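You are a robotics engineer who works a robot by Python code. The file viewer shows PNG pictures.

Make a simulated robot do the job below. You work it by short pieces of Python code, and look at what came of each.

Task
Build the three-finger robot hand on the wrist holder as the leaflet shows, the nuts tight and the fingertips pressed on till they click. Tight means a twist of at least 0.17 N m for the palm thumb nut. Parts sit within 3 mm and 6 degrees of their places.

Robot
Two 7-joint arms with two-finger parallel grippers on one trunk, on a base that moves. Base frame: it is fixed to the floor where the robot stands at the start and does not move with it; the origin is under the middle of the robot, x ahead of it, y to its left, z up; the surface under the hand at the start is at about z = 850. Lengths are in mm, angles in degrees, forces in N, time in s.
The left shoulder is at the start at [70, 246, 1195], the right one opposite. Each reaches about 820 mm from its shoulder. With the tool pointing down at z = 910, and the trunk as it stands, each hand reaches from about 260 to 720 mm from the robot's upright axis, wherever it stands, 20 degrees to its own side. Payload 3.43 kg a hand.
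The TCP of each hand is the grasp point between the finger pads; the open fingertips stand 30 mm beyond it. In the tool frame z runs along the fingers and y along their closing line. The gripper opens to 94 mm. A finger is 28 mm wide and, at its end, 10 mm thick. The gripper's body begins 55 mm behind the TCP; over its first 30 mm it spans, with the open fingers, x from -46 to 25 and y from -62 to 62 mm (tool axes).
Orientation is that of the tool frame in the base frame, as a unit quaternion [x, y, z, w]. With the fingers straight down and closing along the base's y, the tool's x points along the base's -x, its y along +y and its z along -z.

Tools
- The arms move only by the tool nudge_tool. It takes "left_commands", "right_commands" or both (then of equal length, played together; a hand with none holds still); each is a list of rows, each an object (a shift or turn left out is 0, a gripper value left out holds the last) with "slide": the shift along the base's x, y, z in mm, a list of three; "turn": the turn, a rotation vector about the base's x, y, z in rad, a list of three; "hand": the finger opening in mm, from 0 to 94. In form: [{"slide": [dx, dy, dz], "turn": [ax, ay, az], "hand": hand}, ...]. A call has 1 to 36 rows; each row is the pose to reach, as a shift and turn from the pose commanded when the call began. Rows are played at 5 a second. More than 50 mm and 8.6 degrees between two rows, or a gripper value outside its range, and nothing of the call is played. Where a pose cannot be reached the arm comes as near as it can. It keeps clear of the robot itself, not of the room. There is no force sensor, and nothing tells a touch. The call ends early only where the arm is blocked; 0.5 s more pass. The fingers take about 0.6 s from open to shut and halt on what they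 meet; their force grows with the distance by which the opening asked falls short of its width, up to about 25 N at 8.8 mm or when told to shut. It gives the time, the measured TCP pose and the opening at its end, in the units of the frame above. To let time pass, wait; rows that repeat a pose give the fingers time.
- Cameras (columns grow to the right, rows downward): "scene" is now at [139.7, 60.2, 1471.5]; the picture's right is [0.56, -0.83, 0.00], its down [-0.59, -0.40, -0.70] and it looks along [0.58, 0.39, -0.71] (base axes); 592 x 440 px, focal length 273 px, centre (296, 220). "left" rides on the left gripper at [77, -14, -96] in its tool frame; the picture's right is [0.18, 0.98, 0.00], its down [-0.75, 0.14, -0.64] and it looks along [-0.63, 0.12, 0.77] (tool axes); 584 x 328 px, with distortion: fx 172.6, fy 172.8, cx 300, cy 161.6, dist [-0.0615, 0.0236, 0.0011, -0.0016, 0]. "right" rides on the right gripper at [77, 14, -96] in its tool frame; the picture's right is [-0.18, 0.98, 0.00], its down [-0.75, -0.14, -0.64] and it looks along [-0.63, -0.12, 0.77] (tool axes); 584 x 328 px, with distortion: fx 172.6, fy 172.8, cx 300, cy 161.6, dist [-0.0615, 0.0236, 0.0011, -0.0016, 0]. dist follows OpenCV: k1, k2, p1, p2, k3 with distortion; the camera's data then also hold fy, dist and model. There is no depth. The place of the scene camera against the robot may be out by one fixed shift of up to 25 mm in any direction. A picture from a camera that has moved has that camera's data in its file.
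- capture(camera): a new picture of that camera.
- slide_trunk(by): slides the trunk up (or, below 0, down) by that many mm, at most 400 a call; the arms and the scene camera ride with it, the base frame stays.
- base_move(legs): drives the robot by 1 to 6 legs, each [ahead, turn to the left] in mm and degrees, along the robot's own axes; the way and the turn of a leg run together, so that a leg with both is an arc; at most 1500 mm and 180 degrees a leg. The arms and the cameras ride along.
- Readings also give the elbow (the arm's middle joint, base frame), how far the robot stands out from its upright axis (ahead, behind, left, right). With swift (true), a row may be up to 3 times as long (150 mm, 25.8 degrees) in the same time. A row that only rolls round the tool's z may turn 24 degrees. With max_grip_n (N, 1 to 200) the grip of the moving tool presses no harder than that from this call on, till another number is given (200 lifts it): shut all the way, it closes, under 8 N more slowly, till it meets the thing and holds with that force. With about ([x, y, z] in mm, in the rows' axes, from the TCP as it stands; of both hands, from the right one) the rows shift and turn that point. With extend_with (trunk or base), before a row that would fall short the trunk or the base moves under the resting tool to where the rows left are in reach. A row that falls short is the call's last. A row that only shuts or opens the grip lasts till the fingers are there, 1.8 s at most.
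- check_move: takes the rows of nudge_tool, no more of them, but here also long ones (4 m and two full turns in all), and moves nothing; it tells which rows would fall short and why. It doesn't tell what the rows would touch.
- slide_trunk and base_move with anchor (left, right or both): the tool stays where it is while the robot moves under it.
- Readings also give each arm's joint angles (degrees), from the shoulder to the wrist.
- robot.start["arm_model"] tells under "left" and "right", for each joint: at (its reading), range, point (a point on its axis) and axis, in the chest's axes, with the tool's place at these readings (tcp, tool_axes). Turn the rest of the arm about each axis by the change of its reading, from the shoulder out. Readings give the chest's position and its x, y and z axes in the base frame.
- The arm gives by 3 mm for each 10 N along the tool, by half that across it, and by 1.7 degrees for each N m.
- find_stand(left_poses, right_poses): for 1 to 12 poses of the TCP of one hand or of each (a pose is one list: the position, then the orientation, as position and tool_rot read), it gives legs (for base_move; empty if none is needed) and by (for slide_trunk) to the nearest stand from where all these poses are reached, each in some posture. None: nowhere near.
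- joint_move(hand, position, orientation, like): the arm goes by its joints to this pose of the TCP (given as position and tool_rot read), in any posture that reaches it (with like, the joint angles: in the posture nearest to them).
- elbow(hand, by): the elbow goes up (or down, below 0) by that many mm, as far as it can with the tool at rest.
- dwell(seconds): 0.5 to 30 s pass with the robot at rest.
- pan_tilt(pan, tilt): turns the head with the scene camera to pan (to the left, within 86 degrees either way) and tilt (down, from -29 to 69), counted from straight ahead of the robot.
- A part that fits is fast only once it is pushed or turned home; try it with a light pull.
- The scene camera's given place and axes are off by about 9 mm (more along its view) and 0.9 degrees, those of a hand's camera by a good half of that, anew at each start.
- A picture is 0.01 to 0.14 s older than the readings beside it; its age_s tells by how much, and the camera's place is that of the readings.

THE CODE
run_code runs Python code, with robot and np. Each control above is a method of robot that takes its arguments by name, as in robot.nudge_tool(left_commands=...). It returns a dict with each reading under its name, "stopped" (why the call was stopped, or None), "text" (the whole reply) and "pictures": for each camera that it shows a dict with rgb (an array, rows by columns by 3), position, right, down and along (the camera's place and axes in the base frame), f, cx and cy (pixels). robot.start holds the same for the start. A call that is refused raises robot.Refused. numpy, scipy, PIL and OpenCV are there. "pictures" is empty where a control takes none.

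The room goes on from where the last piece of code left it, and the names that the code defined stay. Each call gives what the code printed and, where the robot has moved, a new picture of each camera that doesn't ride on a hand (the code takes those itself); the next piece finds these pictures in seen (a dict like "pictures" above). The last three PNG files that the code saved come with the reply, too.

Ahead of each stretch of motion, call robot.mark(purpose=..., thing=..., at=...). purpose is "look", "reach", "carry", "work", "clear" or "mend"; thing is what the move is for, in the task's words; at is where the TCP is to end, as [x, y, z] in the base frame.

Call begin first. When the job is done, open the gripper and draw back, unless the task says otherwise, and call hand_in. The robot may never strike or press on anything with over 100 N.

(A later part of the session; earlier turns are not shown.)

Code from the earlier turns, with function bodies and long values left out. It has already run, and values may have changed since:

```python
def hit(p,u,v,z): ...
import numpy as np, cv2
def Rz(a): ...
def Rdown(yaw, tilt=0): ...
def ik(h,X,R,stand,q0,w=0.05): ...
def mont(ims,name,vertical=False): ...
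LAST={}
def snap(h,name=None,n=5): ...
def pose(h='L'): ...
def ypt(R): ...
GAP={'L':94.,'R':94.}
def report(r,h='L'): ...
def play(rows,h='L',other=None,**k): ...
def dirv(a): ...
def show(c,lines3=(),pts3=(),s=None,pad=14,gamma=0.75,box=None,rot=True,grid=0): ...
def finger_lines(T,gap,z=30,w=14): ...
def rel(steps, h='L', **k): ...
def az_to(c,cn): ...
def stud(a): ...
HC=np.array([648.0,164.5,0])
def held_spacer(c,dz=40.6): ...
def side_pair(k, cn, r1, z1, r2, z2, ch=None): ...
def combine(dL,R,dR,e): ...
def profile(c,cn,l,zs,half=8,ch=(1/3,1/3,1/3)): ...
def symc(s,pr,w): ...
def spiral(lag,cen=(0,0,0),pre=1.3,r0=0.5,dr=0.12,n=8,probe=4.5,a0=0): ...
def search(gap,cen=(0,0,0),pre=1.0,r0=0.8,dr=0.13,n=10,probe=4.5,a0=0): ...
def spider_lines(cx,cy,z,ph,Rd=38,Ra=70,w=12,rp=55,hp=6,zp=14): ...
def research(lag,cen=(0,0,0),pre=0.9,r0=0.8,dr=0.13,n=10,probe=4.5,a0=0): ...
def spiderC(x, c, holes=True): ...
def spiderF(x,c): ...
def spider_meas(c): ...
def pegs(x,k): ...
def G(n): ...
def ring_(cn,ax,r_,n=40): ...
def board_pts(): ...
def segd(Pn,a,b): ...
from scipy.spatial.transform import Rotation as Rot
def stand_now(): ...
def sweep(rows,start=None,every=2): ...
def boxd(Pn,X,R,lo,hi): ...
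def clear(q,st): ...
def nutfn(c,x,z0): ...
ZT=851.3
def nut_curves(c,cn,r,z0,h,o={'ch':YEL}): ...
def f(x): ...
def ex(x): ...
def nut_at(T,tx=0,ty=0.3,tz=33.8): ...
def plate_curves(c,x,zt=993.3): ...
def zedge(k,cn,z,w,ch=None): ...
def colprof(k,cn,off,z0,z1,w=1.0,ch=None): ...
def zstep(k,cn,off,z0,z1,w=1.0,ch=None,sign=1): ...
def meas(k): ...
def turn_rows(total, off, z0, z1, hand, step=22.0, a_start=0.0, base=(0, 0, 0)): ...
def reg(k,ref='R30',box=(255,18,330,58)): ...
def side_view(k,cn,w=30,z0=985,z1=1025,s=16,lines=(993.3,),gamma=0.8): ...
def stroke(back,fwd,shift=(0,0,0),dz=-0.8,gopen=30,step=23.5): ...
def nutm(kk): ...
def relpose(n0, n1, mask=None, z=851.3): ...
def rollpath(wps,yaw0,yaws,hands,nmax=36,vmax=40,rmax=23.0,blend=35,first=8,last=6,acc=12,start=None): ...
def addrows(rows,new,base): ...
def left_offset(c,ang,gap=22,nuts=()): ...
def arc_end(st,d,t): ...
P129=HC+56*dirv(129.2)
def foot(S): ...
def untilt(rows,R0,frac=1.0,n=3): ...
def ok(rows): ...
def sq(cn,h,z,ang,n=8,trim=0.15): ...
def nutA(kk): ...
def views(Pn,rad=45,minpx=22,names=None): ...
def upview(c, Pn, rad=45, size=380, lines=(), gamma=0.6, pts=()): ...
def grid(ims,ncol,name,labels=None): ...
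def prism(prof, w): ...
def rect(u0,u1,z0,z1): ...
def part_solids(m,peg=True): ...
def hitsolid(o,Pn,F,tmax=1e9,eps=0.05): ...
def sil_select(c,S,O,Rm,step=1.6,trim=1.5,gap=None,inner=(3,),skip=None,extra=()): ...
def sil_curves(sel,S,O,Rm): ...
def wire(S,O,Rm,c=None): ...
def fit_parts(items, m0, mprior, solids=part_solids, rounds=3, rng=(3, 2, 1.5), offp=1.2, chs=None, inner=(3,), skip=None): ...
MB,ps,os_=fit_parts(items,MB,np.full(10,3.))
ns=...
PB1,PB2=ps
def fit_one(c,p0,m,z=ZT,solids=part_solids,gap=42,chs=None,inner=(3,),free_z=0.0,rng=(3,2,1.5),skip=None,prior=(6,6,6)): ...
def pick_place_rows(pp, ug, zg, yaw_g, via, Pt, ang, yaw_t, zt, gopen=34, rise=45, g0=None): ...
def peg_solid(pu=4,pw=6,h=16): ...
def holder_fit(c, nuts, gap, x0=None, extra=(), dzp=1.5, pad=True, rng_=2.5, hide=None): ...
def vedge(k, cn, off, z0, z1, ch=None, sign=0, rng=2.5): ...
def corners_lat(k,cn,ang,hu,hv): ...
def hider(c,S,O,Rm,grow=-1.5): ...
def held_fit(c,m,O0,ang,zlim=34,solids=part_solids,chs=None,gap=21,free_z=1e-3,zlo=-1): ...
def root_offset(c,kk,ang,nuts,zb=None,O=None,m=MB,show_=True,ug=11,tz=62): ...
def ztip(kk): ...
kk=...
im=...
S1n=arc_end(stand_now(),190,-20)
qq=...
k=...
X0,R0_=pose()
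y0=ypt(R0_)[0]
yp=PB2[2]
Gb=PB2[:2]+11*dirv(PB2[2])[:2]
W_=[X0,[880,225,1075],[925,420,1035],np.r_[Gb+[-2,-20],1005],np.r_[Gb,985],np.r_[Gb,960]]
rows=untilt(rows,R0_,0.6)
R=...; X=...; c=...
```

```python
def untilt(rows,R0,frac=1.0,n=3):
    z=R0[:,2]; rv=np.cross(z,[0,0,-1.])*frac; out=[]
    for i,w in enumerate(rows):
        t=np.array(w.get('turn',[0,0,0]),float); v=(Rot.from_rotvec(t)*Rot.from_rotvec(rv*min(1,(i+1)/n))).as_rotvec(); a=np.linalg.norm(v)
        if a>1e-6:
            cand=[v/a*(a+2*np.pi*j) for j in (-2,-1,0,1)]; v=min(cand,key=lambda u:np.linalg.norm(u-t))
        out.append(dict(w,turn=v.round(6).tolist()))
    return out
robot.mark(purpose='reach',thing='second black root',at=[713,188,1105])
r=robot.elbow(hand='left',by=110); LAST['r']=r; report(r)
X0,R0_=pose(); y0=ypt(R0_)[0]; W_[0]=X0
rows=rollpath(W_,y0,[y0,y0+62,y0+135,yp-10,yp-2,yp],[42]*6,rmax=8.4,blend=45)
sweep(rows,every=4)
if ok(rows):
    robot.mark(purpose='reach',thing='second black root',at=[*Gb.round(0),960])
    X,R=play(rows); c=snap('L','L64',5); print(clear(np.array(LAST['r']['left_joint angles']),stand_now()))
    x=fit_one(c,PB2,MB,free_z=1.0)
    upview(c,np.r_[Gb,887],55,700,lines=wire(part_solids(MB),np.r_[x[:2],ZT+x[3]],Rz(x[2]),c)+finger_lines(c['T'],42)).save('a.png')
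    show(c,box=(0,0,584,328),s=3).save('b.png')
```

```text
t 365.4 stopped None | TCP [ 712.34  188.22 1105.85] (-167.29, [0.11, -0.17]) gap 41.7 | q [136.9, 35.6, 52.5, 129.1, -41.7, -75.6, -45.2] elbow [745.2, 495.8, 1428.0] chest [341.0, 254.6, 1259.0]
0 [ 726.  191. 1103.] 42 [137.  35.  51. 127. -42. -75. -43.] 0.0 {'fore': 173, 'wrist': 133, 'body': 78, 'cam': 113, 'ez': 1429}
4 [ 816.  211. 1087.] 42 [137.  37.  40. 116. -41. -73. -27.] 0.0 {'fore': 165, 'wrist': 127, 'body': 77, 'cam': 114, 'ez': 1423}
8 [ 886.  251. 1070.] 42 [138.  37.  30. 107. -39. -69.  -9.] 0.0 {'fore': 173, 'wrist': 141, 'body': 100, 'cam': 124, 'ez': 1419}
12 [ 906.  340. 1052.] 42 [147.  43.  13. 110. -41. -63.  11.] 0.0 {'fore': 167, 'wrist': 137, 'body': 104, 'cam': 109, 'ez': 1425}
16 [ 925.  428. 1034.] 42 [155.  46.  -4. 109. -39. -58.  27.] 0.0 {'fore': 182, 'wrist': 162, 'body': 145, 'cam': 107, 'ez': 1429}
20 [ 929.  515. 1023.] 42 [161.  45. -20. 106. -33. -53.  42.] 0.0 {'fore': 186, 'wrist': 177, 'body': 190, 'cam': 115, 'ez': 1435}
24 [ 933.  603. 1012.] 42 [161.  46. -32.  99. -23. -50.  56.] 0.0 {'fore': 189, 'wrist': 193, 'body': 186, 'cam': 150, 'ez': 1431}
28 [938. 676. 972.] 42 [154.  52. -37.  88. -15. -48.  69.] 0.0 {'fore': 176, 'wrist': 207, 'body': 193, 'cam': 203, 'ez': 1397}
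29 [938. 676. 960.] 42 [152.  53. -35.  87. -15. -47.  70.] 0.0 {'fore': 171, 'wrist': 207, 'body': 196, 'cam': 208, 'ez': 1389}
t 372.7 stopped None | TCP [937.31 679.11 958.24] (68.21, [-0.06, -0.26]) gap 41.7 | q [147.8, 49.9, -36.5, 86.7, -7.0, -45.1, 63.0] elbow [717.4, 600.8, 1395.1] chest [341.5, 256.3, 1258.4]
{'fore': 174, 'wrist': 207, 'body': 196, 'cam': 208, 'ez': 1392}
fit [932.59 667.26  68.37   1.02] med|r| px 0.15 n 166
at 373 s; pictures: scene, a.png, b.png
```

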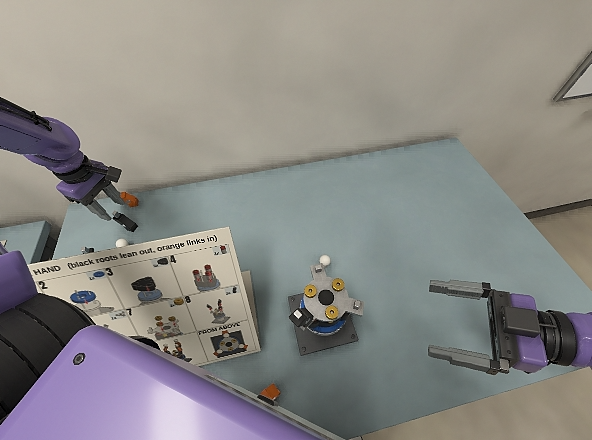

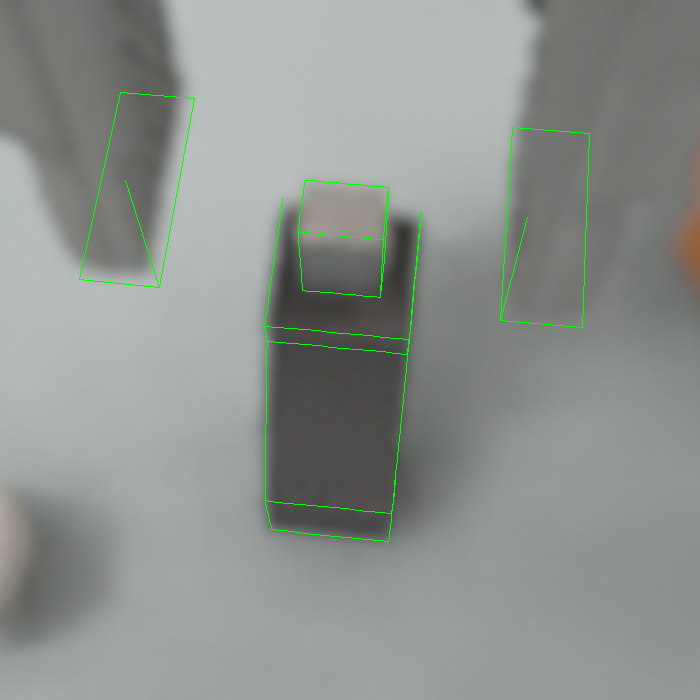

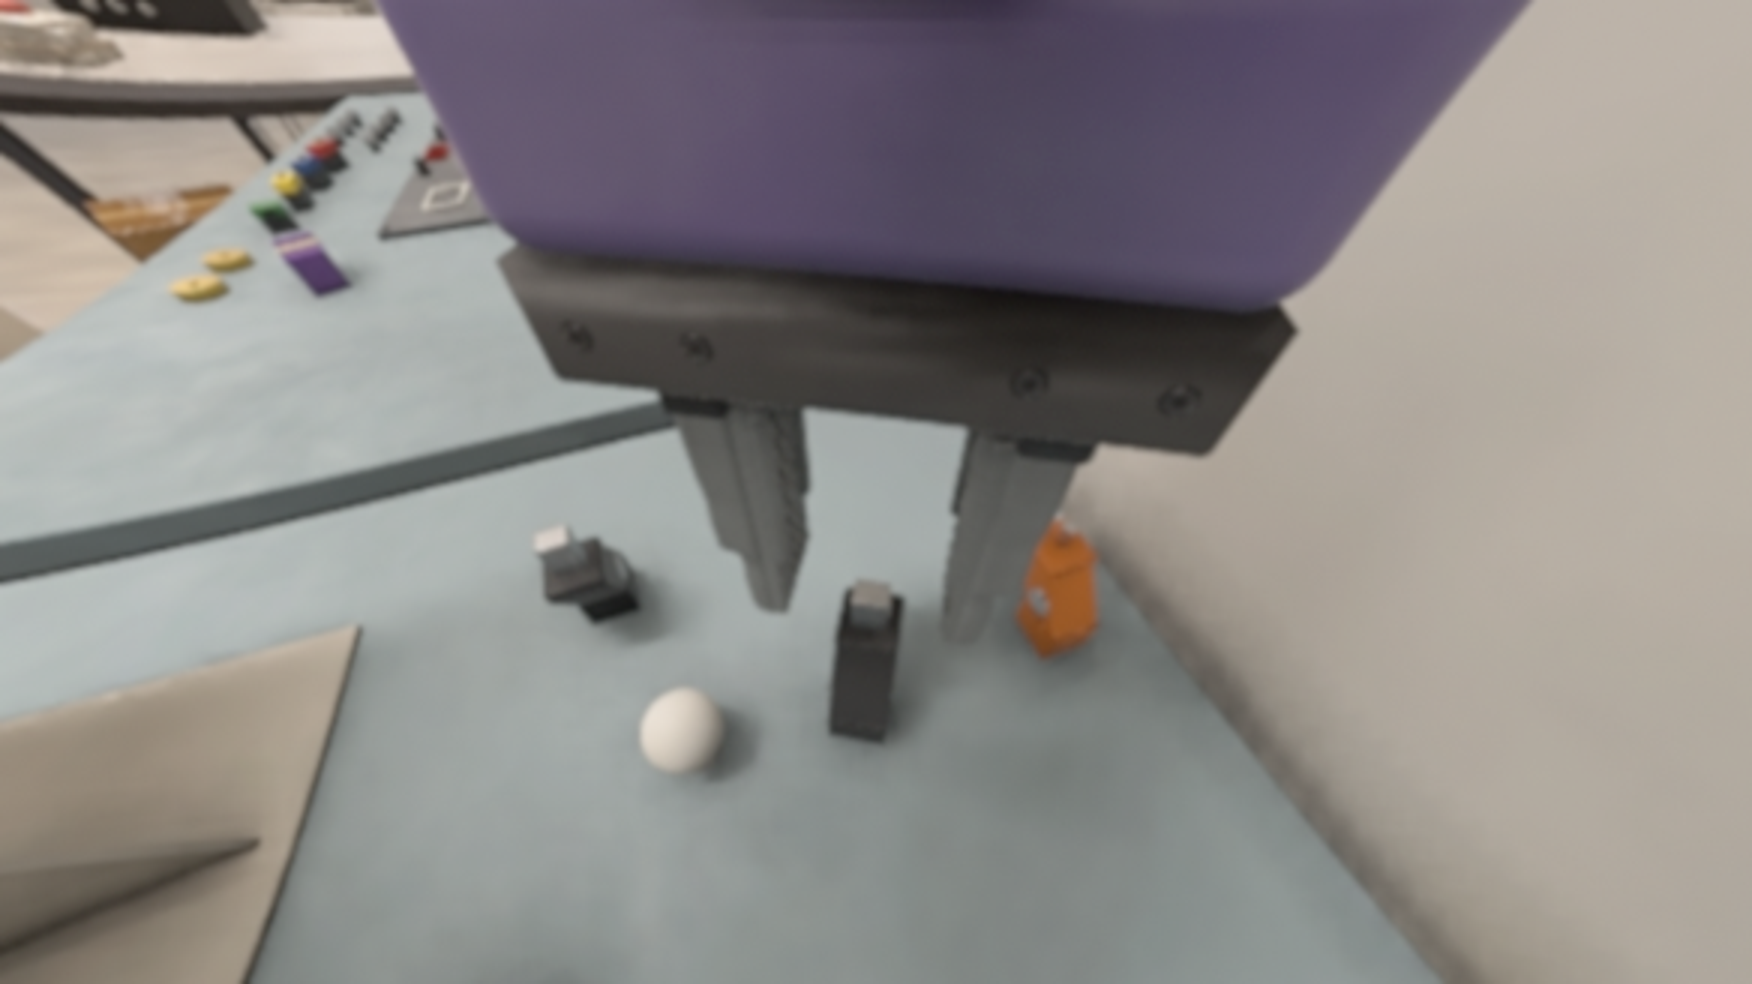

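```python
c=G('L64'); xb2=x.copy()
un=lambda X_,Y_,s=3:(584-X_/s-0.5,328-Y_/s-0.5)
pt=hit(c,*un(553,540),920.3); b1_=hit(c,*un(597,620),ZT); b2_=hit(c,*un(638,607),ZT); print(pt,b1_,b2_)
a_=np.degrees(np.arctan2(*(b2_-b1_)[[1,0]]))-90; print(a_)
x3=fit_one(c,np.r_[pt[:2]-16*dirv(a_)[:2],a_],MB,free_z=1.0,prior=(6,6,15)); PB3=x3[:3]
upview(c,np.r_[PB3[:2],887],55,600,lines=wire(part_solids(MB),np.r_[x3[:2],ZT+x3[3]],Rz(x3[2]),c)).save('a.png')
st=stand_now(); q=np.array(LAST['r']['left_joint angles'])
for yaw in (PB3[2],PB3[2]+180,PB3[2]-180):
    for q0 in (q,np.array([130,70,0,110,-80,-50,0.])):
        qq,e_=ik('left',np.r_[PB3[:2]+11*dirv(PB3[2])[:2],913.],Rdown(yaw),st,q0); print(round(yaw),qq.round(0),round(e_,1),clear(qq,st))
```

```text
[834.44126494 723.60454942 920.3       ] [822.64761291 730.52317739 851.3       ] [841.05098056 733.77532172 851.3       ]
-79.97846041565673
fit [829.02 742.75 -79.99  -3.33] med|r| px 0.16 n 142
-80 [168.  57. -59.  99. -23. -32. -91.] 0.4 {'fore': 88, 'wrist': 110, 'body': 133, 'cam': 154, 'ez': 1387}
-80 [168.  57. -59.  99. -23. -32. -91.] 0.4 {'fore': 88, 'wrist': 110, 'body': 133, 'cam': 154, 'ez': 1387}
100 [153.  52. -55.  99.   2. -29.  69.] 0.0 {'fore': 95, 'wrist': 110, 'body': 133, 'cam': 176, 'ez': 1393}
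100 [157.  53. -56.  99.  -5. -29.  75.] 0.1 {'fore': 93, 'wrist': 110, 'body': 133, 'cam': 176, 'ez': 1393}
-260 [153.  52. -55.  99.   2. -29.  69.] 0.0 {'fore': 95, 'wrist': 110, 'body': 133, 'cam': 176, 'ez': 1393}
-260 [157.  53. -56.  99.  -5. -29.  75.] 0.1 {'fore': 93, 'wrist': 110, 'body': 133, 'cam': 176, 'ez': 1393}
at 373 s; pictures: a.png
```

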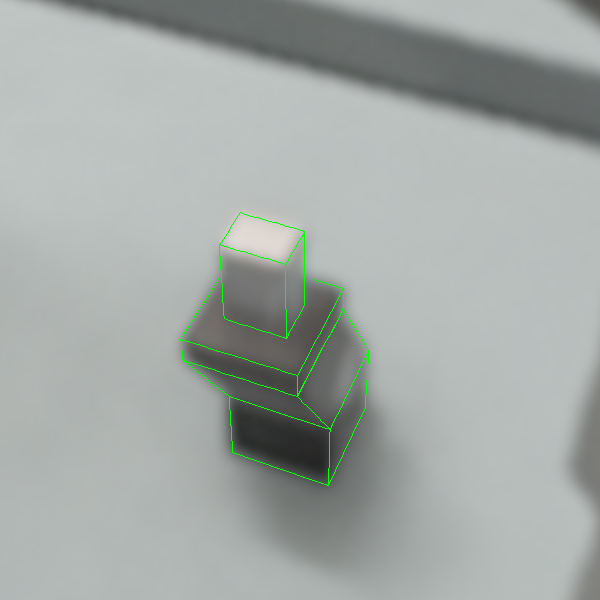

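```python
P9=HC+56*dirv(9.2); P249=HC+56*dirv(249.2)
pp=np.r_[xb2[:2]+0.3*dirv(xb2[2])[:2],xb2[2]]
rows,Xh=pick_place_rows(pp,11,913.5,xb2[2],[(928,430,1045,30),(875,225,1090,10)],P9,9.2,9.2,1077.5)
rows=untilt(rows,pose()[1],0.5)
print(len(rows)); sweep(rows,every=4)
if ok(rows):
    robot.mark(purpose='carry',thing='second black root',at=Xh.round(0).tolist())
    X,R=play(rows); c=snap('L','L65',7); k=snap('R','R65',7); kk=reg(k); print(kk['sh'])
    d,xr,xh,im=root_offset(c,kk,9.2,(69.2,309.2))
    print('expected root',corners_lat(kk,P9,9.2,10.5,10.5).round(1),'peg',corners_lat(kk,P9,9.2,4,6).round(1))
    mont([im,side_view(kk,P9,w=30,z0=985,z1=1050,s=12,lines=(1008.8,))],'a.png')
```

```text
25
0 [937. 678. 948.] 36 [146.  51. -35.  86.  -7. -44.  63.] 0.0 {'fore': 169, 'wrist': 206, 'body': 199, 'cam': 210, 'ez': 1386}
4 [937. 678. 913.] 0 [139.  54. -30.  83.  -9. -41.  63.] 0.0 {'fore': 155, 'wrist': 206, 'body': 214, 'cam': 223, 'ez': 1361}
8 [935. 607. 983.] 0 [151.  42. -33.  97. -10. -43.  61.] 0.0 {'fore': 182, 'wrist': 193, 'body': 180, 'cam': 174, 'ez': 1425}
12 [ 929.  458. 1035.] 0 [153.  28. -18. 108. -12. -45.  62.] 0.0 {'fore': 190, 'wrist': 171, 'body': 162, 'cam': 121, 'ez': 1469}
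16 [ 897.  309. 1072.] 0 [152.  16.   1. 110.  -8. -50.  67.] 0.0 {'fore': 173, 'wrist': 138, 'body': 122, 'cam': 91, 'ez': 1489}
20 [ 807.  204. 1091.] 0 [155.   4.  17. 116.  -3. -49.  75.] 0.0 {'fore': 171, 'wrist': 130, 'body': 79, 'cam': 136, 'ez': 1510}
24 [ 714.  175. 1077.] 0 [161.  -3.  28. 126.  -0. -42.  83.] 0.0 {'fore': 169, 'wrist': 132, 'body': 84, 'cam': 181, 'ez': 1522}
t 378.8 stopped None | TCP [ 714.88  174.47 1079.63] (9.27, [0.12, 0.15]) gap 20.8 | q [161.1, -2.8, 28.0, 126.4, -0.5, -41.9, 83.1] elbow [607.8, 366.6, 1523.8] chest [341.4, 256.1, 1258.4]
[-1.9257906   0.73494905]
fit [ 6.4779e+02  1.6591e+02 -3.3000e-01  1.0000e+00] med|r| px 0.39 n 132
fit [703.03 172.77] med|r| px 0.13 n 60
gap by left 7.80 shift [0.09 1.78] u 0.38 v 1.74 along e -0.82 dyaw -0.40 root in tool [12.12  0.08 62.  ]
expected root [-14.7  -1.4   1.3  14.8] peg [-6.9 -0.7  0.8  7. ]
at 379 s; pictures: scene, a.png
```

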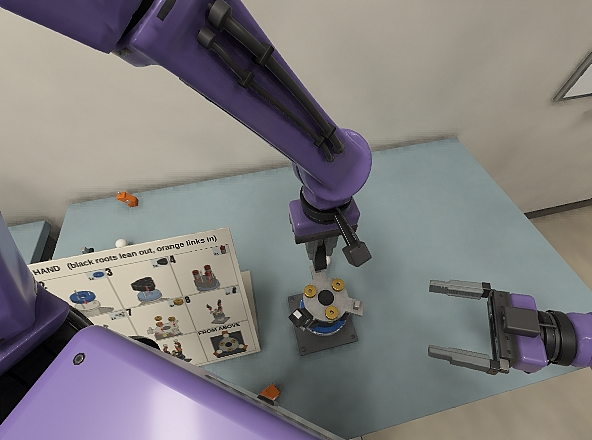

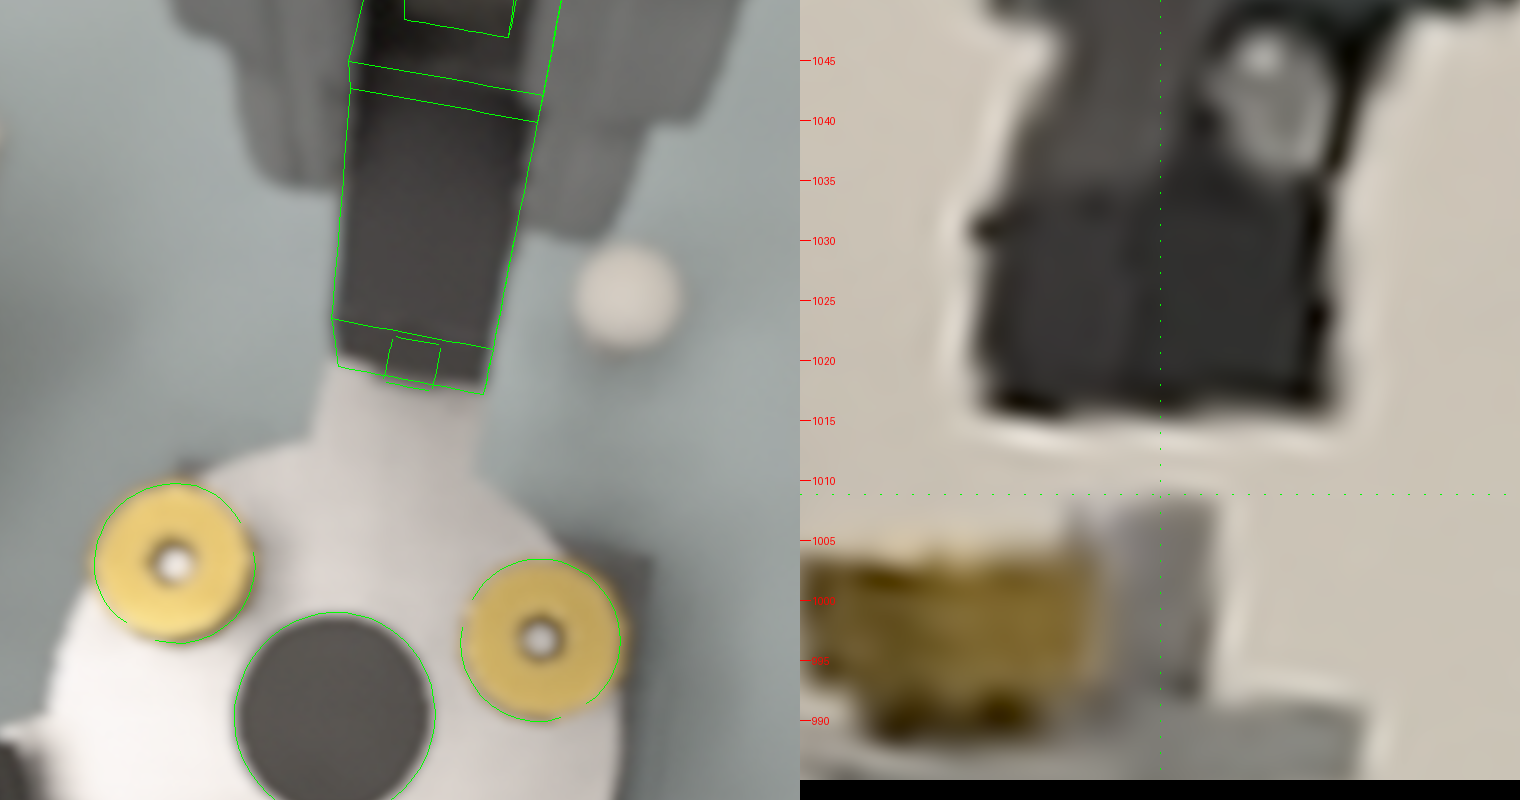

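```python
rl,rr=vedge(kk,P9,-15.4,1017,1031),vedge(kk,P9,14.3,1017,1031); pl,pr_=vedge(kk,P9,-7.8,1006,1008),vedge(kk,P9,4.8,995,1007); print(rl,rr,pl,pr_)
zb=zstep(kk,P9,-1,1012,1020,5,None,-1); zp=zstep(kk,P9,1.5,1005,1011,2,None,1); print(zb,zp)
e=dirv(az_to(kk,P9)+90); dRr=0.5*((pl+pr_)/2+(pr_-6.7))-(rl+rr)/2; print('right: shift along e',dRr,e)
def fuse(d,ang,dR,e,su=0.8,sv=0.35,se=0.3):
    A=np.array([dirv(ang)[:2]/su,dirv(ang+90)[:2]/sv,e[:2]/se]); b=np.array([d@dirv(ang)[:2]/su,d@dirv(ang+90)[:2]/sv,dR/se])
    s=np.linalg.lstsq(A,b,rcond=None)[0]; print('fused',s.round(2)); return s
sft=fuse(d,9.2,dRr,e)
def ease_on(sft,gap,pre=1.0,r0=0.5,dr=0.12,n=7,probe=4.5,dyaw=0):
    Xa,_=pose(); cen=np.r_[sft[:2],0]; g=GAP['L']; z=-(gap+pre); t=[0,0,dyaw]
    steps=[(cen+[0,0,-gap*0.3],g,t),(cen+[0,0,-gap*0.75],g,t),(cen+[0,0,z],g,t)]+[(cen+(r0+dr*i)*dirv(72*i)+[0,0,z],g,t) for i in range(n)]+[(cen+[0,0,z-0.7],g,t),(cen+[0,0,-gap-probe],g,t)]
    X,R=rel(steps); lag=gap+probe-(Xa[2]-X[2]); print('lag by readings %.2f'%lag); return X,R,lag
def ztip9(kk): return zstep(kk,P9,25,1018,1058,2,None,-1)
t0=ztip9(kk); gap=zb-zp-0.5
robot.mark(purpose='carry',thing='second black root',at=[715,176,1068])
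X,R,lag=ease_on(sft,gap)
k=snap('R','R66',5); kk=reg(k); print('came down',t0-ztip9(kk),'of',gap+4.5)
side_view(kk,P9,w=30,z0=985,z1=1050,s=12,lines=(1008.8,)).save('a.png')
```

```text
-15.471315937194278 14.491136681378276 -8.170332204834933 4.612153061551051
1015.025504830233 1008.6060963536486
right: shift along e -1.443378627137444 [ 0.86096131 -0.50867045  0.        ]
fused [-0.5   1.78]
t 381.5 stopped None | TCP [ 714.39  174.7  1068.43] (9.12, [-0.03, 0.17]) gap 20.8 | q [159.4, -3.6, 27.5, 126.5, -1.2, -39.7, 82.3] elbow [613.5, 362.9, 1518.3] chest [341.1, 255.3, 1258.8]
lag by readings -0.77
came down 10.621811330597438 of 10.419408476584408
at 382 s; pictures: scene, a.png
```

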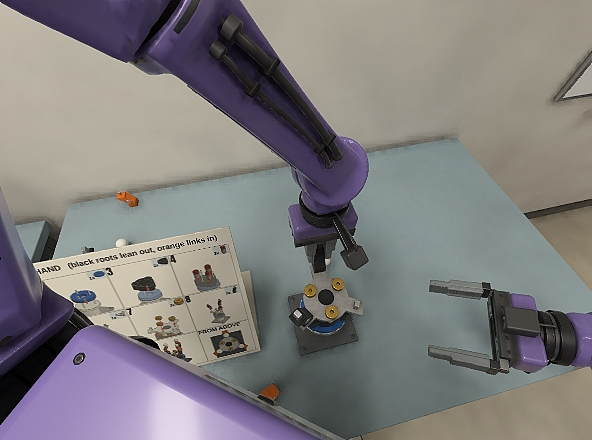

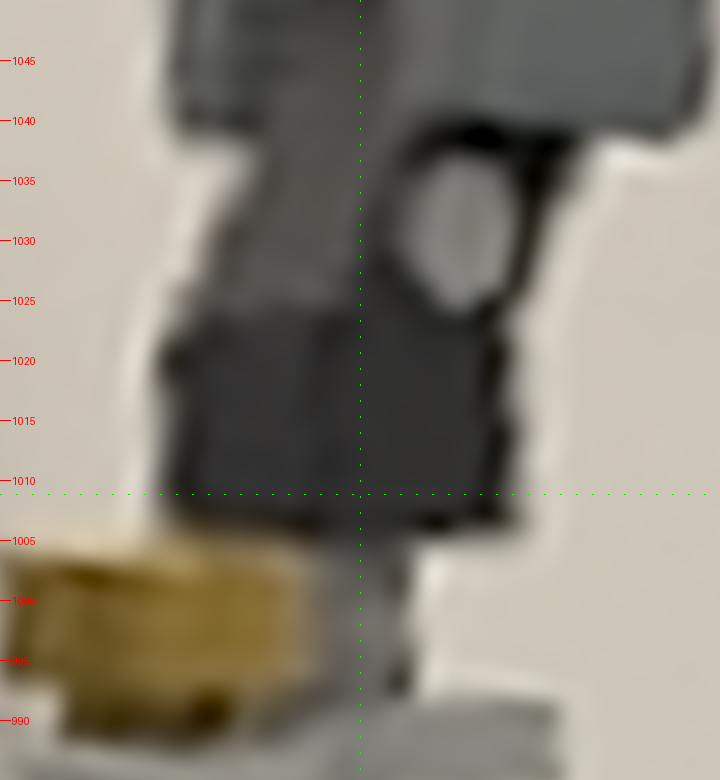

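```python
t1=ztip9(kk)
robot.mark(purpose='carry',thing='second black root',at=[714,175,1055])
X,R=rel([([0,0,-3],0),([0,0,-8],0),([0,0,-12],0),([0,0,-14.3],0)])
k=snap('R','R67',5); kk=reg(k); dn=t1-ztip9(kk); print('came down',dn)
ims=[side_view(kk,P9,w=30,z0=980,z1=1045,s=11,lines=(992.8,))]
if 11<dn<13.3:
    X0,R0_=pose(); y0=ypt(R0_)[0]; yp=PB3[2]; PB3[:2]=[830.5,740.5]; Gb=PB3[:2]+11*dirv(PB3[2])[:2]
    W_=[X0+[0,0,2],X0+[0,0,58],[875,225,1095],[915,430,1045],np.r_[Gb+[22,-45],1005],np.r_[Gb,990],np.r_[Gb,960]]
    rows=[dict(slide=[0,0,2],hand=34)]+rollpath(W_,y0,[y0,y0,y0-15,y0-40,yp+3,yp,yp],[34,36,42,42,42,42,42],rmax=8.3,blend=24,start=X0)
    print(len(rows)); sweep(rows,every=3)
mont(ims,'a.png')
```

```text
t 382.6 stopped None | TCP [ 714.03  175.36 1056.26] (9.19, [0.07, 0.15]) gap 20.8 | q [157.5, -4.9, 27.0, 126.4, -1.9, -37.1, 81.7] elbow [615.5, 348.8, 1513.9] chest [340.6, 255.7, 1258.9]
came down 12.721758350136042
23
0 [ 714.  175. 1058.] 34 [158.  -5.  27. 126.  -2. -38.  82.] 0.0 {'fore': 156, 'wrist': 122, 'body': 82, 'cam': 175, 'ez': 1515}
3 [ 738.  183. 1111.] 37 [163.   2.  26. 124.   0. -49.  80.] 0.0 {'fore': 189, 'wrist': 145, 'body': 93, 'cam': 175, 'ez': 1529}
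6 [ 850.  217. 1098.] 41 [152.  11.  16. 110.  -9. -55.  63.] 0.0 {'fore': 188, 'wrist': 148, 'body': 109, 'cam': 117, 'ez': 1497}
9 [ 893.  315. 1073.] 42 [152.  25.   6. 112. -22. -54.  44.] 0.0 {'fore': 170, 'wrist': 134, 'body': 128, 'cam': 67, 'ez': 1478}
12 [ 914.  427. 1046.] 42 [158.  40.  -8. 112. -34. -55.  22.] 0.0 {'fore': 180, 'wrist': 154, 'body': 132, 'cam': 98, 'ez': 1450}
15 [ 889.  541. 1028.] 42 [168.  40. -32. 115. -30. -46. -21.] 0.1 {'fore': 163, 'wrist': 142, 'body': 117, 'cam': 106, 'ez': 1462}
18 [ 862.  655. 1010.] 42 [168.  39. -51. 110. -14. -39. -74.] 0.0 {'fore': 146, 'wrist': 129, 'body': 109, 'cam': 121, 'ez': 1462}
21 [832. 730. 972.] 42 [ 167.   46.  -61.  103.   -7.  -36. -101.] 0.0 {'fore': 114, 'wrist': 110, 'body': 105, 'cam': 129, 'ez': 1434}
22 [832. 730. 960.] 42 [ 166.   48.  -60.  102.   -7.  -35. -101.] 0.0 {'fore': 109, 'wrist': 110, 'body': 111, 'cam': 133, 'ez': 1426}
at 383 s; pictures: scene, a.png
```

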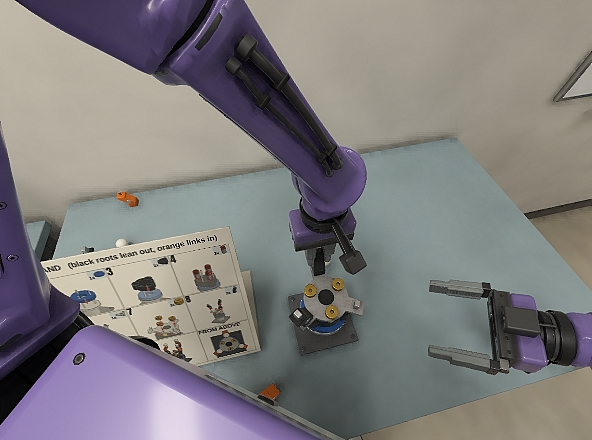

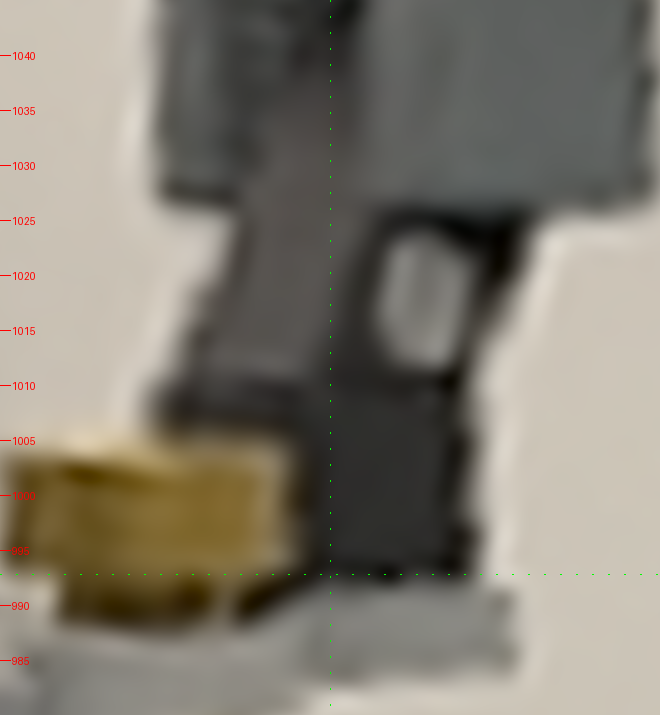

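```python
if ok(rows):
    robot.mark(purpose='reach',thing='third black root',at=[*Gb.round(0),960])
    X,R=play(rows); c=snap('L','L68',5); k=snap('R','R68',5); print(clear(np.array(LAST['r']['left_joint angles']),stand_now()))
    x=fit_one(c,PB3,MB,free_z=1.0); xb3=x
    mont([upview(c,np.r_[Gb,887],55,700,lines=wire(part_solids(MB),np.r_[x[:2],ZT+x[3]],Rz(x[2]),c)+finger_lines(c['T'],42)),side_view(reg(k),HC,w=85,z0=975,z1=1090,s=6,lines=())],'a.png')
    show(c,box=(0,0,584,328),s=3).save('b.png')
```

```text
t 387.7 stopped None | TCP [833.68 730.67 957.25] (-79.93, [0.2, -0.2]) gap 41.9 | q [164.0, 47.8, -59.9, 101.3, -4.2, -34.8, -103.5] elbow [671.6, 627.6, 1421.5] chest [341.6, 255.6, 1258.4]
{'fore': 111, 'wrist': 112, 'body': 114, 'cam': 137, 'ez': 1423}
fit [830.   740.37 -78.51   1.37] med|r| px 0.18 n 157
at 388 s; pictures: scene, a.png, b.png
```

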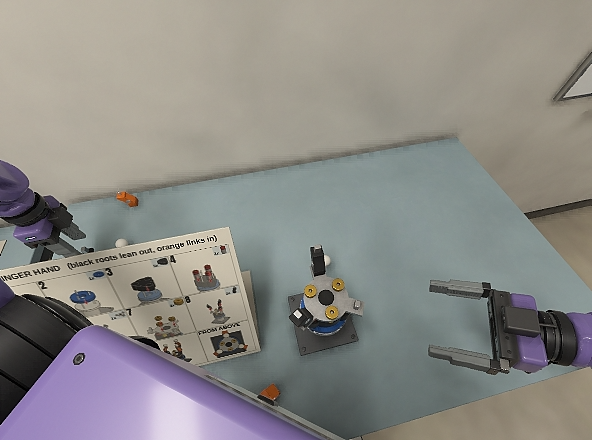

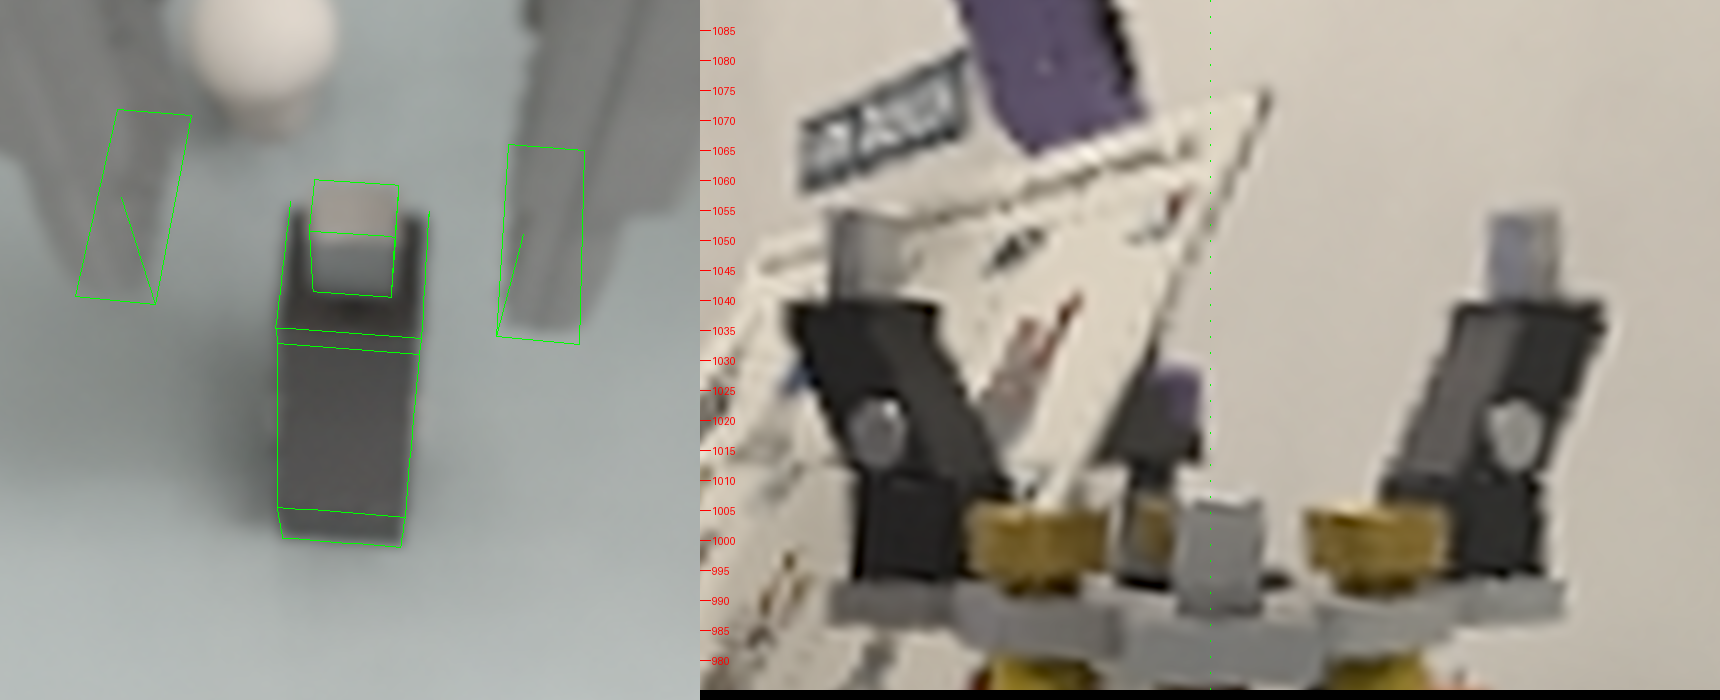

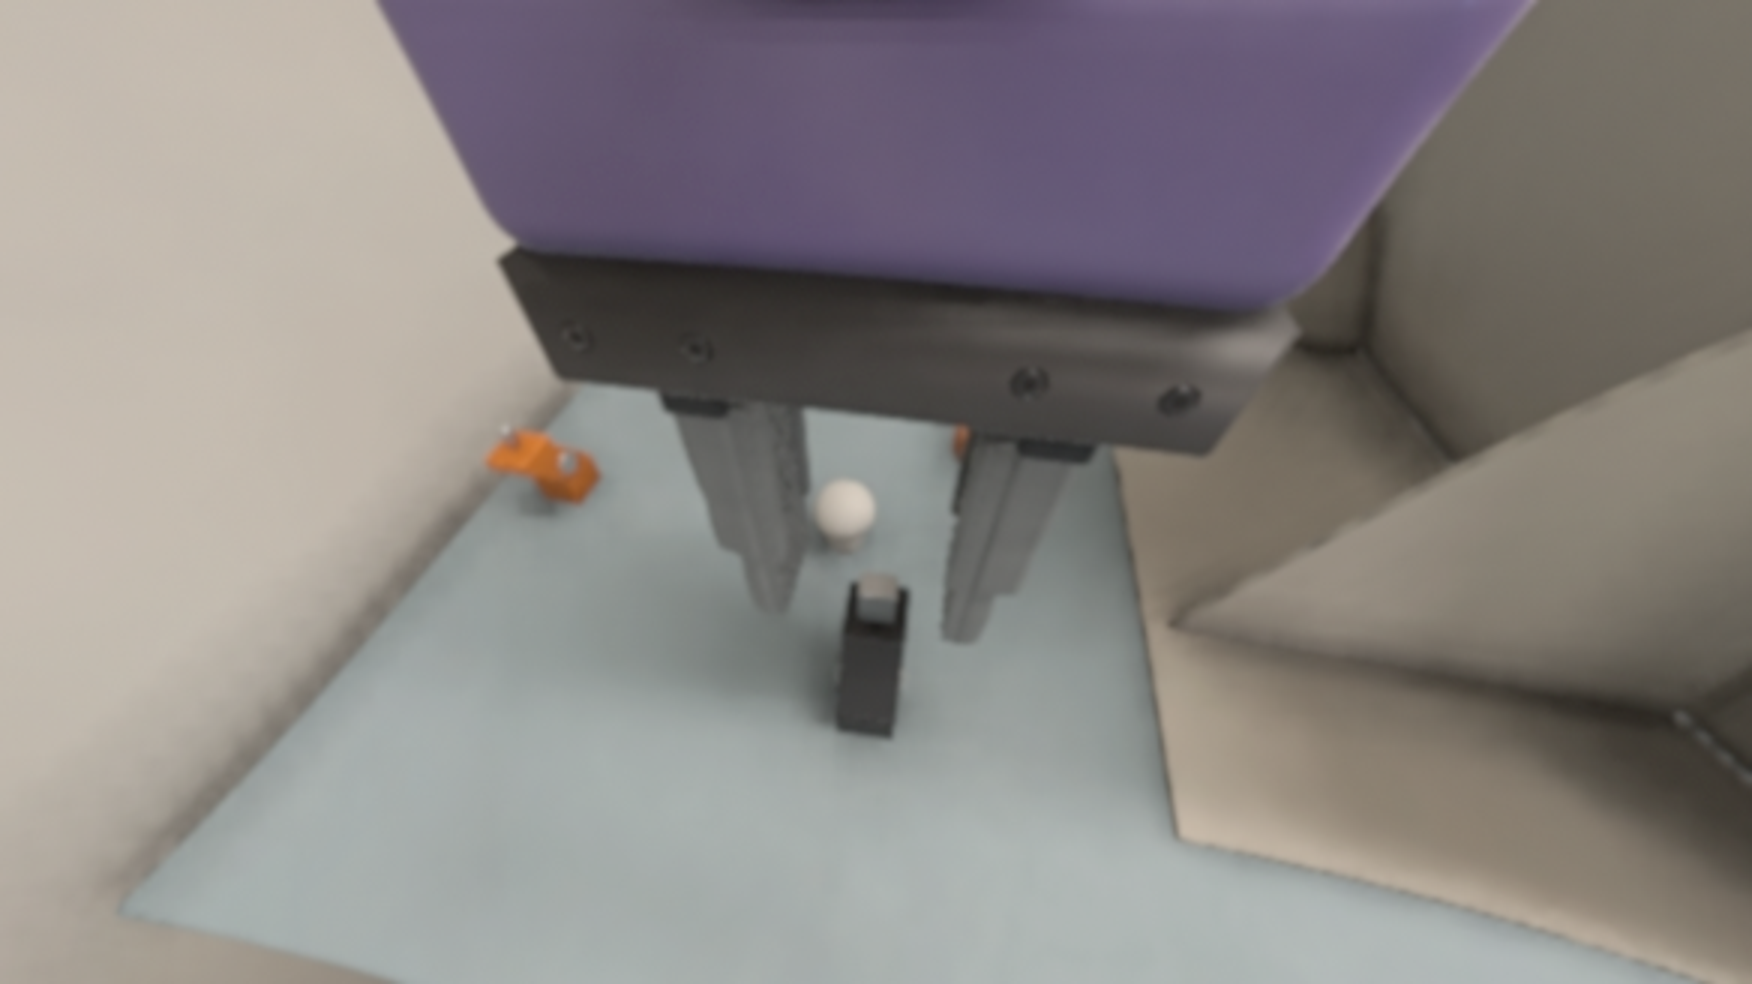

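```python
pp=np.r_[xb3[:2]+0.3*dirv(xb3[2])[:2],xb3[2]]
rows,Xh=pick_place_rows(pp,11,913.5,xb3[2],[(875,640,1015),(915,430,1050),(885,235,1085),(765,88,1091)],P249,249.2,-110.8,1077.5)
print(len(rows)); sweep(rows,every=4)
if ok(rows):
    robot.mark(purpose='carry',thing='third black root',at=Xh.round(0).tolist())
    X,R=play(rows); c=snap('L','L69',7); k=snap('R','R69',7); kk=reg(k); print(kk['sh'])
    d,xr,xh,im=root_offset(c,kk,249.2,(189.2,309.2))
    print('expected root',corners_lat(kk,P249,249.2,10.5,10.5).round(1),'peg',corners_lat(kk,P249,249.2,4,6).round(1))
    mont([im,side_view(kk,P249,w=30,z0=985,z1=1050,s=12,lines=(1008.8,))],'a.png')
```

```text
31
0 [832. 729. 948.] 36 [ 163.   49.  -59.  102.   -4.  -33. -103.] 0.0 {'fore': 105, 'wrist': 109, 'body': 116, 'cam': 136, 'ez': 1418}
4 [832. 729. 914.] 0 [ 158.   54.  -56.   99.   -6.  -29. -103.] 0.0 {'fore': 93, 'wrist': 110, 'body': 132, 'cam': 152, 'ez': 1393}
8 [858. 674. 993.] 0 [162.  39. -52. 107.  -3. -36. -97.] 0.0 {'fore': 139, 'wrist': 127, 'body': 114, 'cam': 137, 'ez': 1453}
12 [ 896.  532. 1033.] 0 [156.  23. -33. 114.   2. -39. -84.] 0.0 {'fore': 172, 'wrist': 149, 'body': 122, 'cam': 157, 'ez': 1485}
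16 [ 908.  382. 1059.] 0 [152.  10. -14. 112.   9. -44. -71.] 0.0 {'fore': 177, 'wrist': 147, 'body': 108, 'cam': 157, 'ez': 1495}
20 [ 882.  232. 1085.] 0 [150.  -4.   2. 106.  17. -51. -58.] 0.0 {'fore': 189, 'wrist': 153, 'body': 108, 'cam': 130, 'ez': 1494}
24 [ 785.  112. 1090.] 0 [154. -17.  19. 105.  23. -53. -46.] 0.0 {'fore': 227, 'wrist': 196, 'body': 175, 'cam': 133, 'ez': 1493}
28 [ 645.  100. 1091.] 0 [168. -18.  39. 119.  22. -47. -36.] 0.0 {'fore': 248, 'wrist': 219, 'body': 217, 'cam': 154, 'ez': 1517}
30 [ 624.  102. 1077.] 0 [167. -18.  43. 121.  17. -43. -32.] 0.0 {'fore': 247, 'wrist': 220, 'body': 219, 'cam': 157, 'ez': 1516}
t 395.0 stopped None | TCP [ 622.68   98.91 1079.52] (-111.02, [0.33, -0.15]) gap 20.9 | q [156.0, -7.2, 47.7, 121.1, -9.4, -45.3, -9.5] elbow [608.7, 334.0, 1508.6] chest [343.1, 255.5, 1259.4]
[-1.75666171  0.57984374]
fit [ 6.4794e+02  1.6414e+02 -4.0000e-02  2.0200e+00] med|r| px 0.20 n 132
fit [627.62 109.92] med|r| px 0.15 n 55
gap by left 6.70 shift [0.4  1.88] u -1.90 v -0.29 along e -0.36 dyaw 0.18 root in tool [12.07  0.28 62.  ]
expected root [-10.6 -10.4   9.7  11.3] peg [-6.  -6.   5.8  6.2]
at 395 s; pictures: scene, a.png
```

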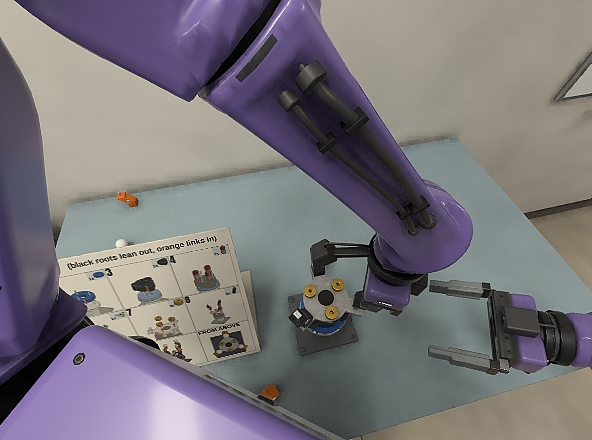

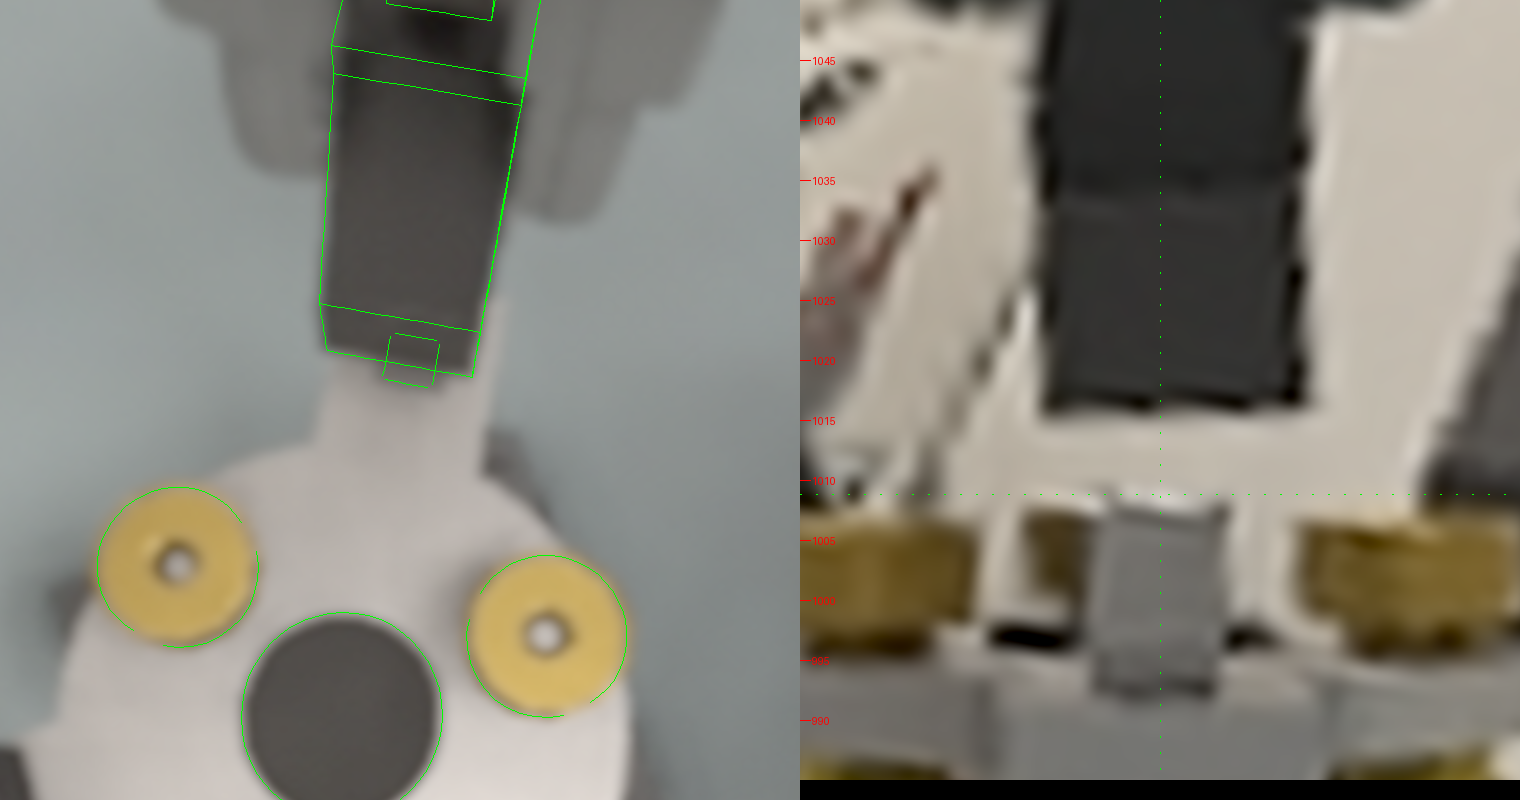

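```python
rl,rr=vedge(kk,P249,-10,1017,1024),vedge(kk,P249,12.2,1017,1031); pl,pr_=vedge(kk,P249,-5.8,993,996),vedge(kk,P249,5.5,999,1006); print(rl,rr,pl,pr_)
zb=zstep(kk,P249,1,1012,1020,7,None,-1); zp=zstep(kk,P249,0,1005,1011,3,None,1); print(zb,zp)
gap=zb-(zp+0.2)-0.5
e=dirv(az_to(kk,P249)+90); dRr=(pr_-6.1)-((rl+rr)/2-0.35); print('right: shift along e',dRr,e,'gap',gap)
d2=d-0.43*(6.7-gap)*dirv(249.2)[:2]
sft=fuse(d2,249.2,dRr,e)
def ztip2(kk): return zstep(kk,P249,18,1018,1058,2,None,-1)
t0=ztip2(kk)
robot.mark(purpose='carry',thing='third black root',at=[623,101,1068])
X,R,lag=ease_on(sft,gap)
k=snap('R','R70',5); kk=reg(k); print('came down',t0-ztip2(kk),'of',gap+4.5,'bottom',zstep(kk,P249,9,1000,1014,1,None,-1))
side_view(kk,P249,w=30,z0=985,z1=1050,s=12,lines=(1008.8,)).save('a.png')
```

```text
-10.23157995299886 12.283276721959096 -5.789901202372463 5.683299243540988
1015.5020213828741 1007.6434986683354
right: shift along e -1.0925491409391292 [ 0.92161092 -0.38811508  0.        ] gap 7.1585227145386625
fused [-0.04  1.92]
t 397.8 stopped None | TCP [ 621.61  101.91 1066.06] (-111.07, [0.21, -0.45]) gap 20.9 | q [155.1, -8.2, 46.7, 122.0, -10.7, -42.3, -10.1] elbow [609.5, 327.8, 1508.8] chest [342.9, 255.3, 1259.4]
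lag by readings -1.80
came down 11.687854040193542 of 11.658522714538663 bottom 1003.3589318844648
at 398 s; pictures: scene, a.png
```

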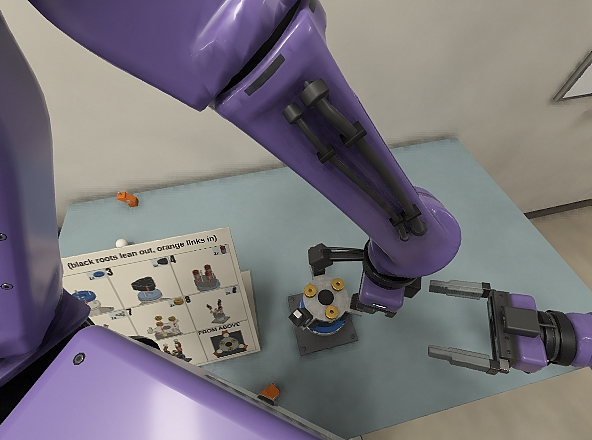

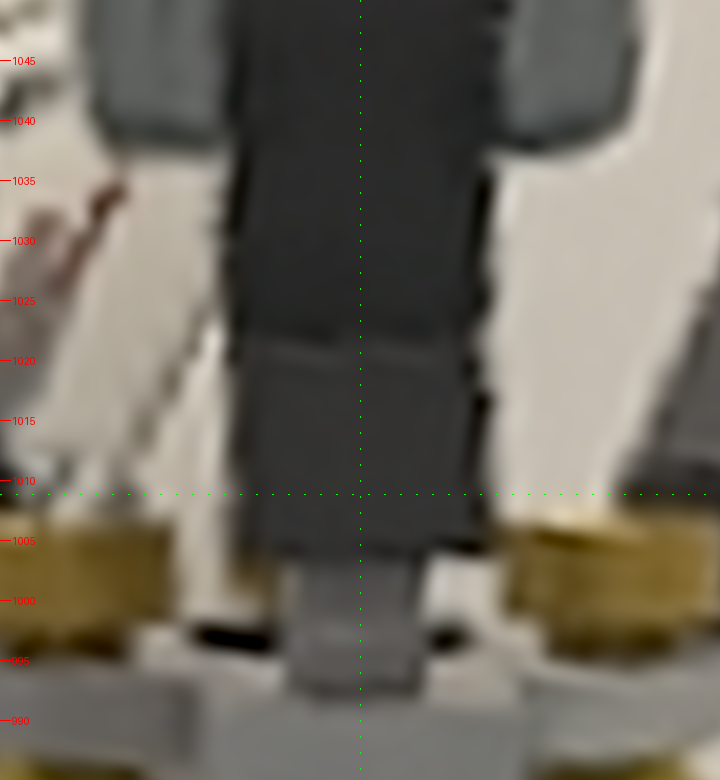

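```python
t1=ztip2(kk)
robot.mark(purpose='carry',thing='third black root',at=[622,102,1054])
X,R=rel([([0,0,-3],0),([0,0,-8],0),([0,0,-11.6],0),([0,0,-13.7],0)])
k=snap('R','R71',5); kk=reg(k); dn=t1-ztip2(kk); print('came down',dn)
side_view(kk,P249,w=30,z0=980,z1=1045,s=11,lines=(992.8,)).save('a.png')
O1=np.array([503,283,880.]); O2=np.array([1022,680,880.]); O3=np.array([820,590,880.])
for Oq in (O1,O2,O3): print([v for v in views(Oq,45,24) if v[0][0]!='R'])
ns=[(O1,'L47'),(O1,'L48'),(O1,'L46'),(O1,'L55'),(O1,'L50'),(O2,'L18'),(O2,'L22'),(O2,'L64'),(O2,'L68'),(O2,'L14'),(O3,'L14'),(O3,'L20'),(O3,'L18'),(O1,'S8'),(O1,'L63')]
grid([upview(G(n),Oq,45,380,gamma=0.9) for Oq,n in ns],5,'b.png',[n for _,n in ns])
```

```text
t 398.8 stopped None | TCP [ 622.13  101.06 1056.52] (-111.07, [0.11, -0.18]) gap 20.9 | q [153.6, -9.7, 46.0, 121.4, -11.4, -40.7, -10.4] elbow [613.9, 318.6, 1503.1] chest [341.3, 255.8, 1259.3]
came down 11.123618233713842
[('L17', 32, -66, 58), ('L36', 27, -59, 45), ('L37', 24, -56, 43), ('L38a', 25, -57, 44), ('L38b', 26, -58, 45), ('L40', 33, -55, 56), ('L42', 34, -55, 55), ('L43a', 34, -55, 55), ('L43b', 34, -55, 54), ('L44', 30, -53, 52), ('L44a', 32, -55, 53), ('L44b', 34, -55, 55), ('L45', 27, -50, 49), ('L45a', 28, -52, 50), ('L45b', 30, -53, 51), ('L45c', 32, -54, 53), ('L47', 34, 58, 88), ('L48', 34, 69, 59), ('L50', 25, -67, 52)]
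Traceback (most recent call last):
  File "code168", line 7, in <module>
    for Oq in (O1,O2,O3): print([v for v in views(Oq,45,24) if v[0][0]!='R'])
                                            ~~~~~^^^^^^^^^^
  File "code144", line 12, in views
    if n[0]=='L' and not vis(c,np.array([Pn],float),30)[0]: continue
                         ~~~^^^^^^^^^^^^^^^^^^^^^^^^^^^
  File "code57", line 4, in vis
    X,R=c['T']; Pt=(Pn-X)@R; o=R.T@(c['position']-X); ok=np.ones(len(Pn),bool)
        ~^^^^^
KeyError: 'T'
at 399 s; pictures: scene, a.png
```

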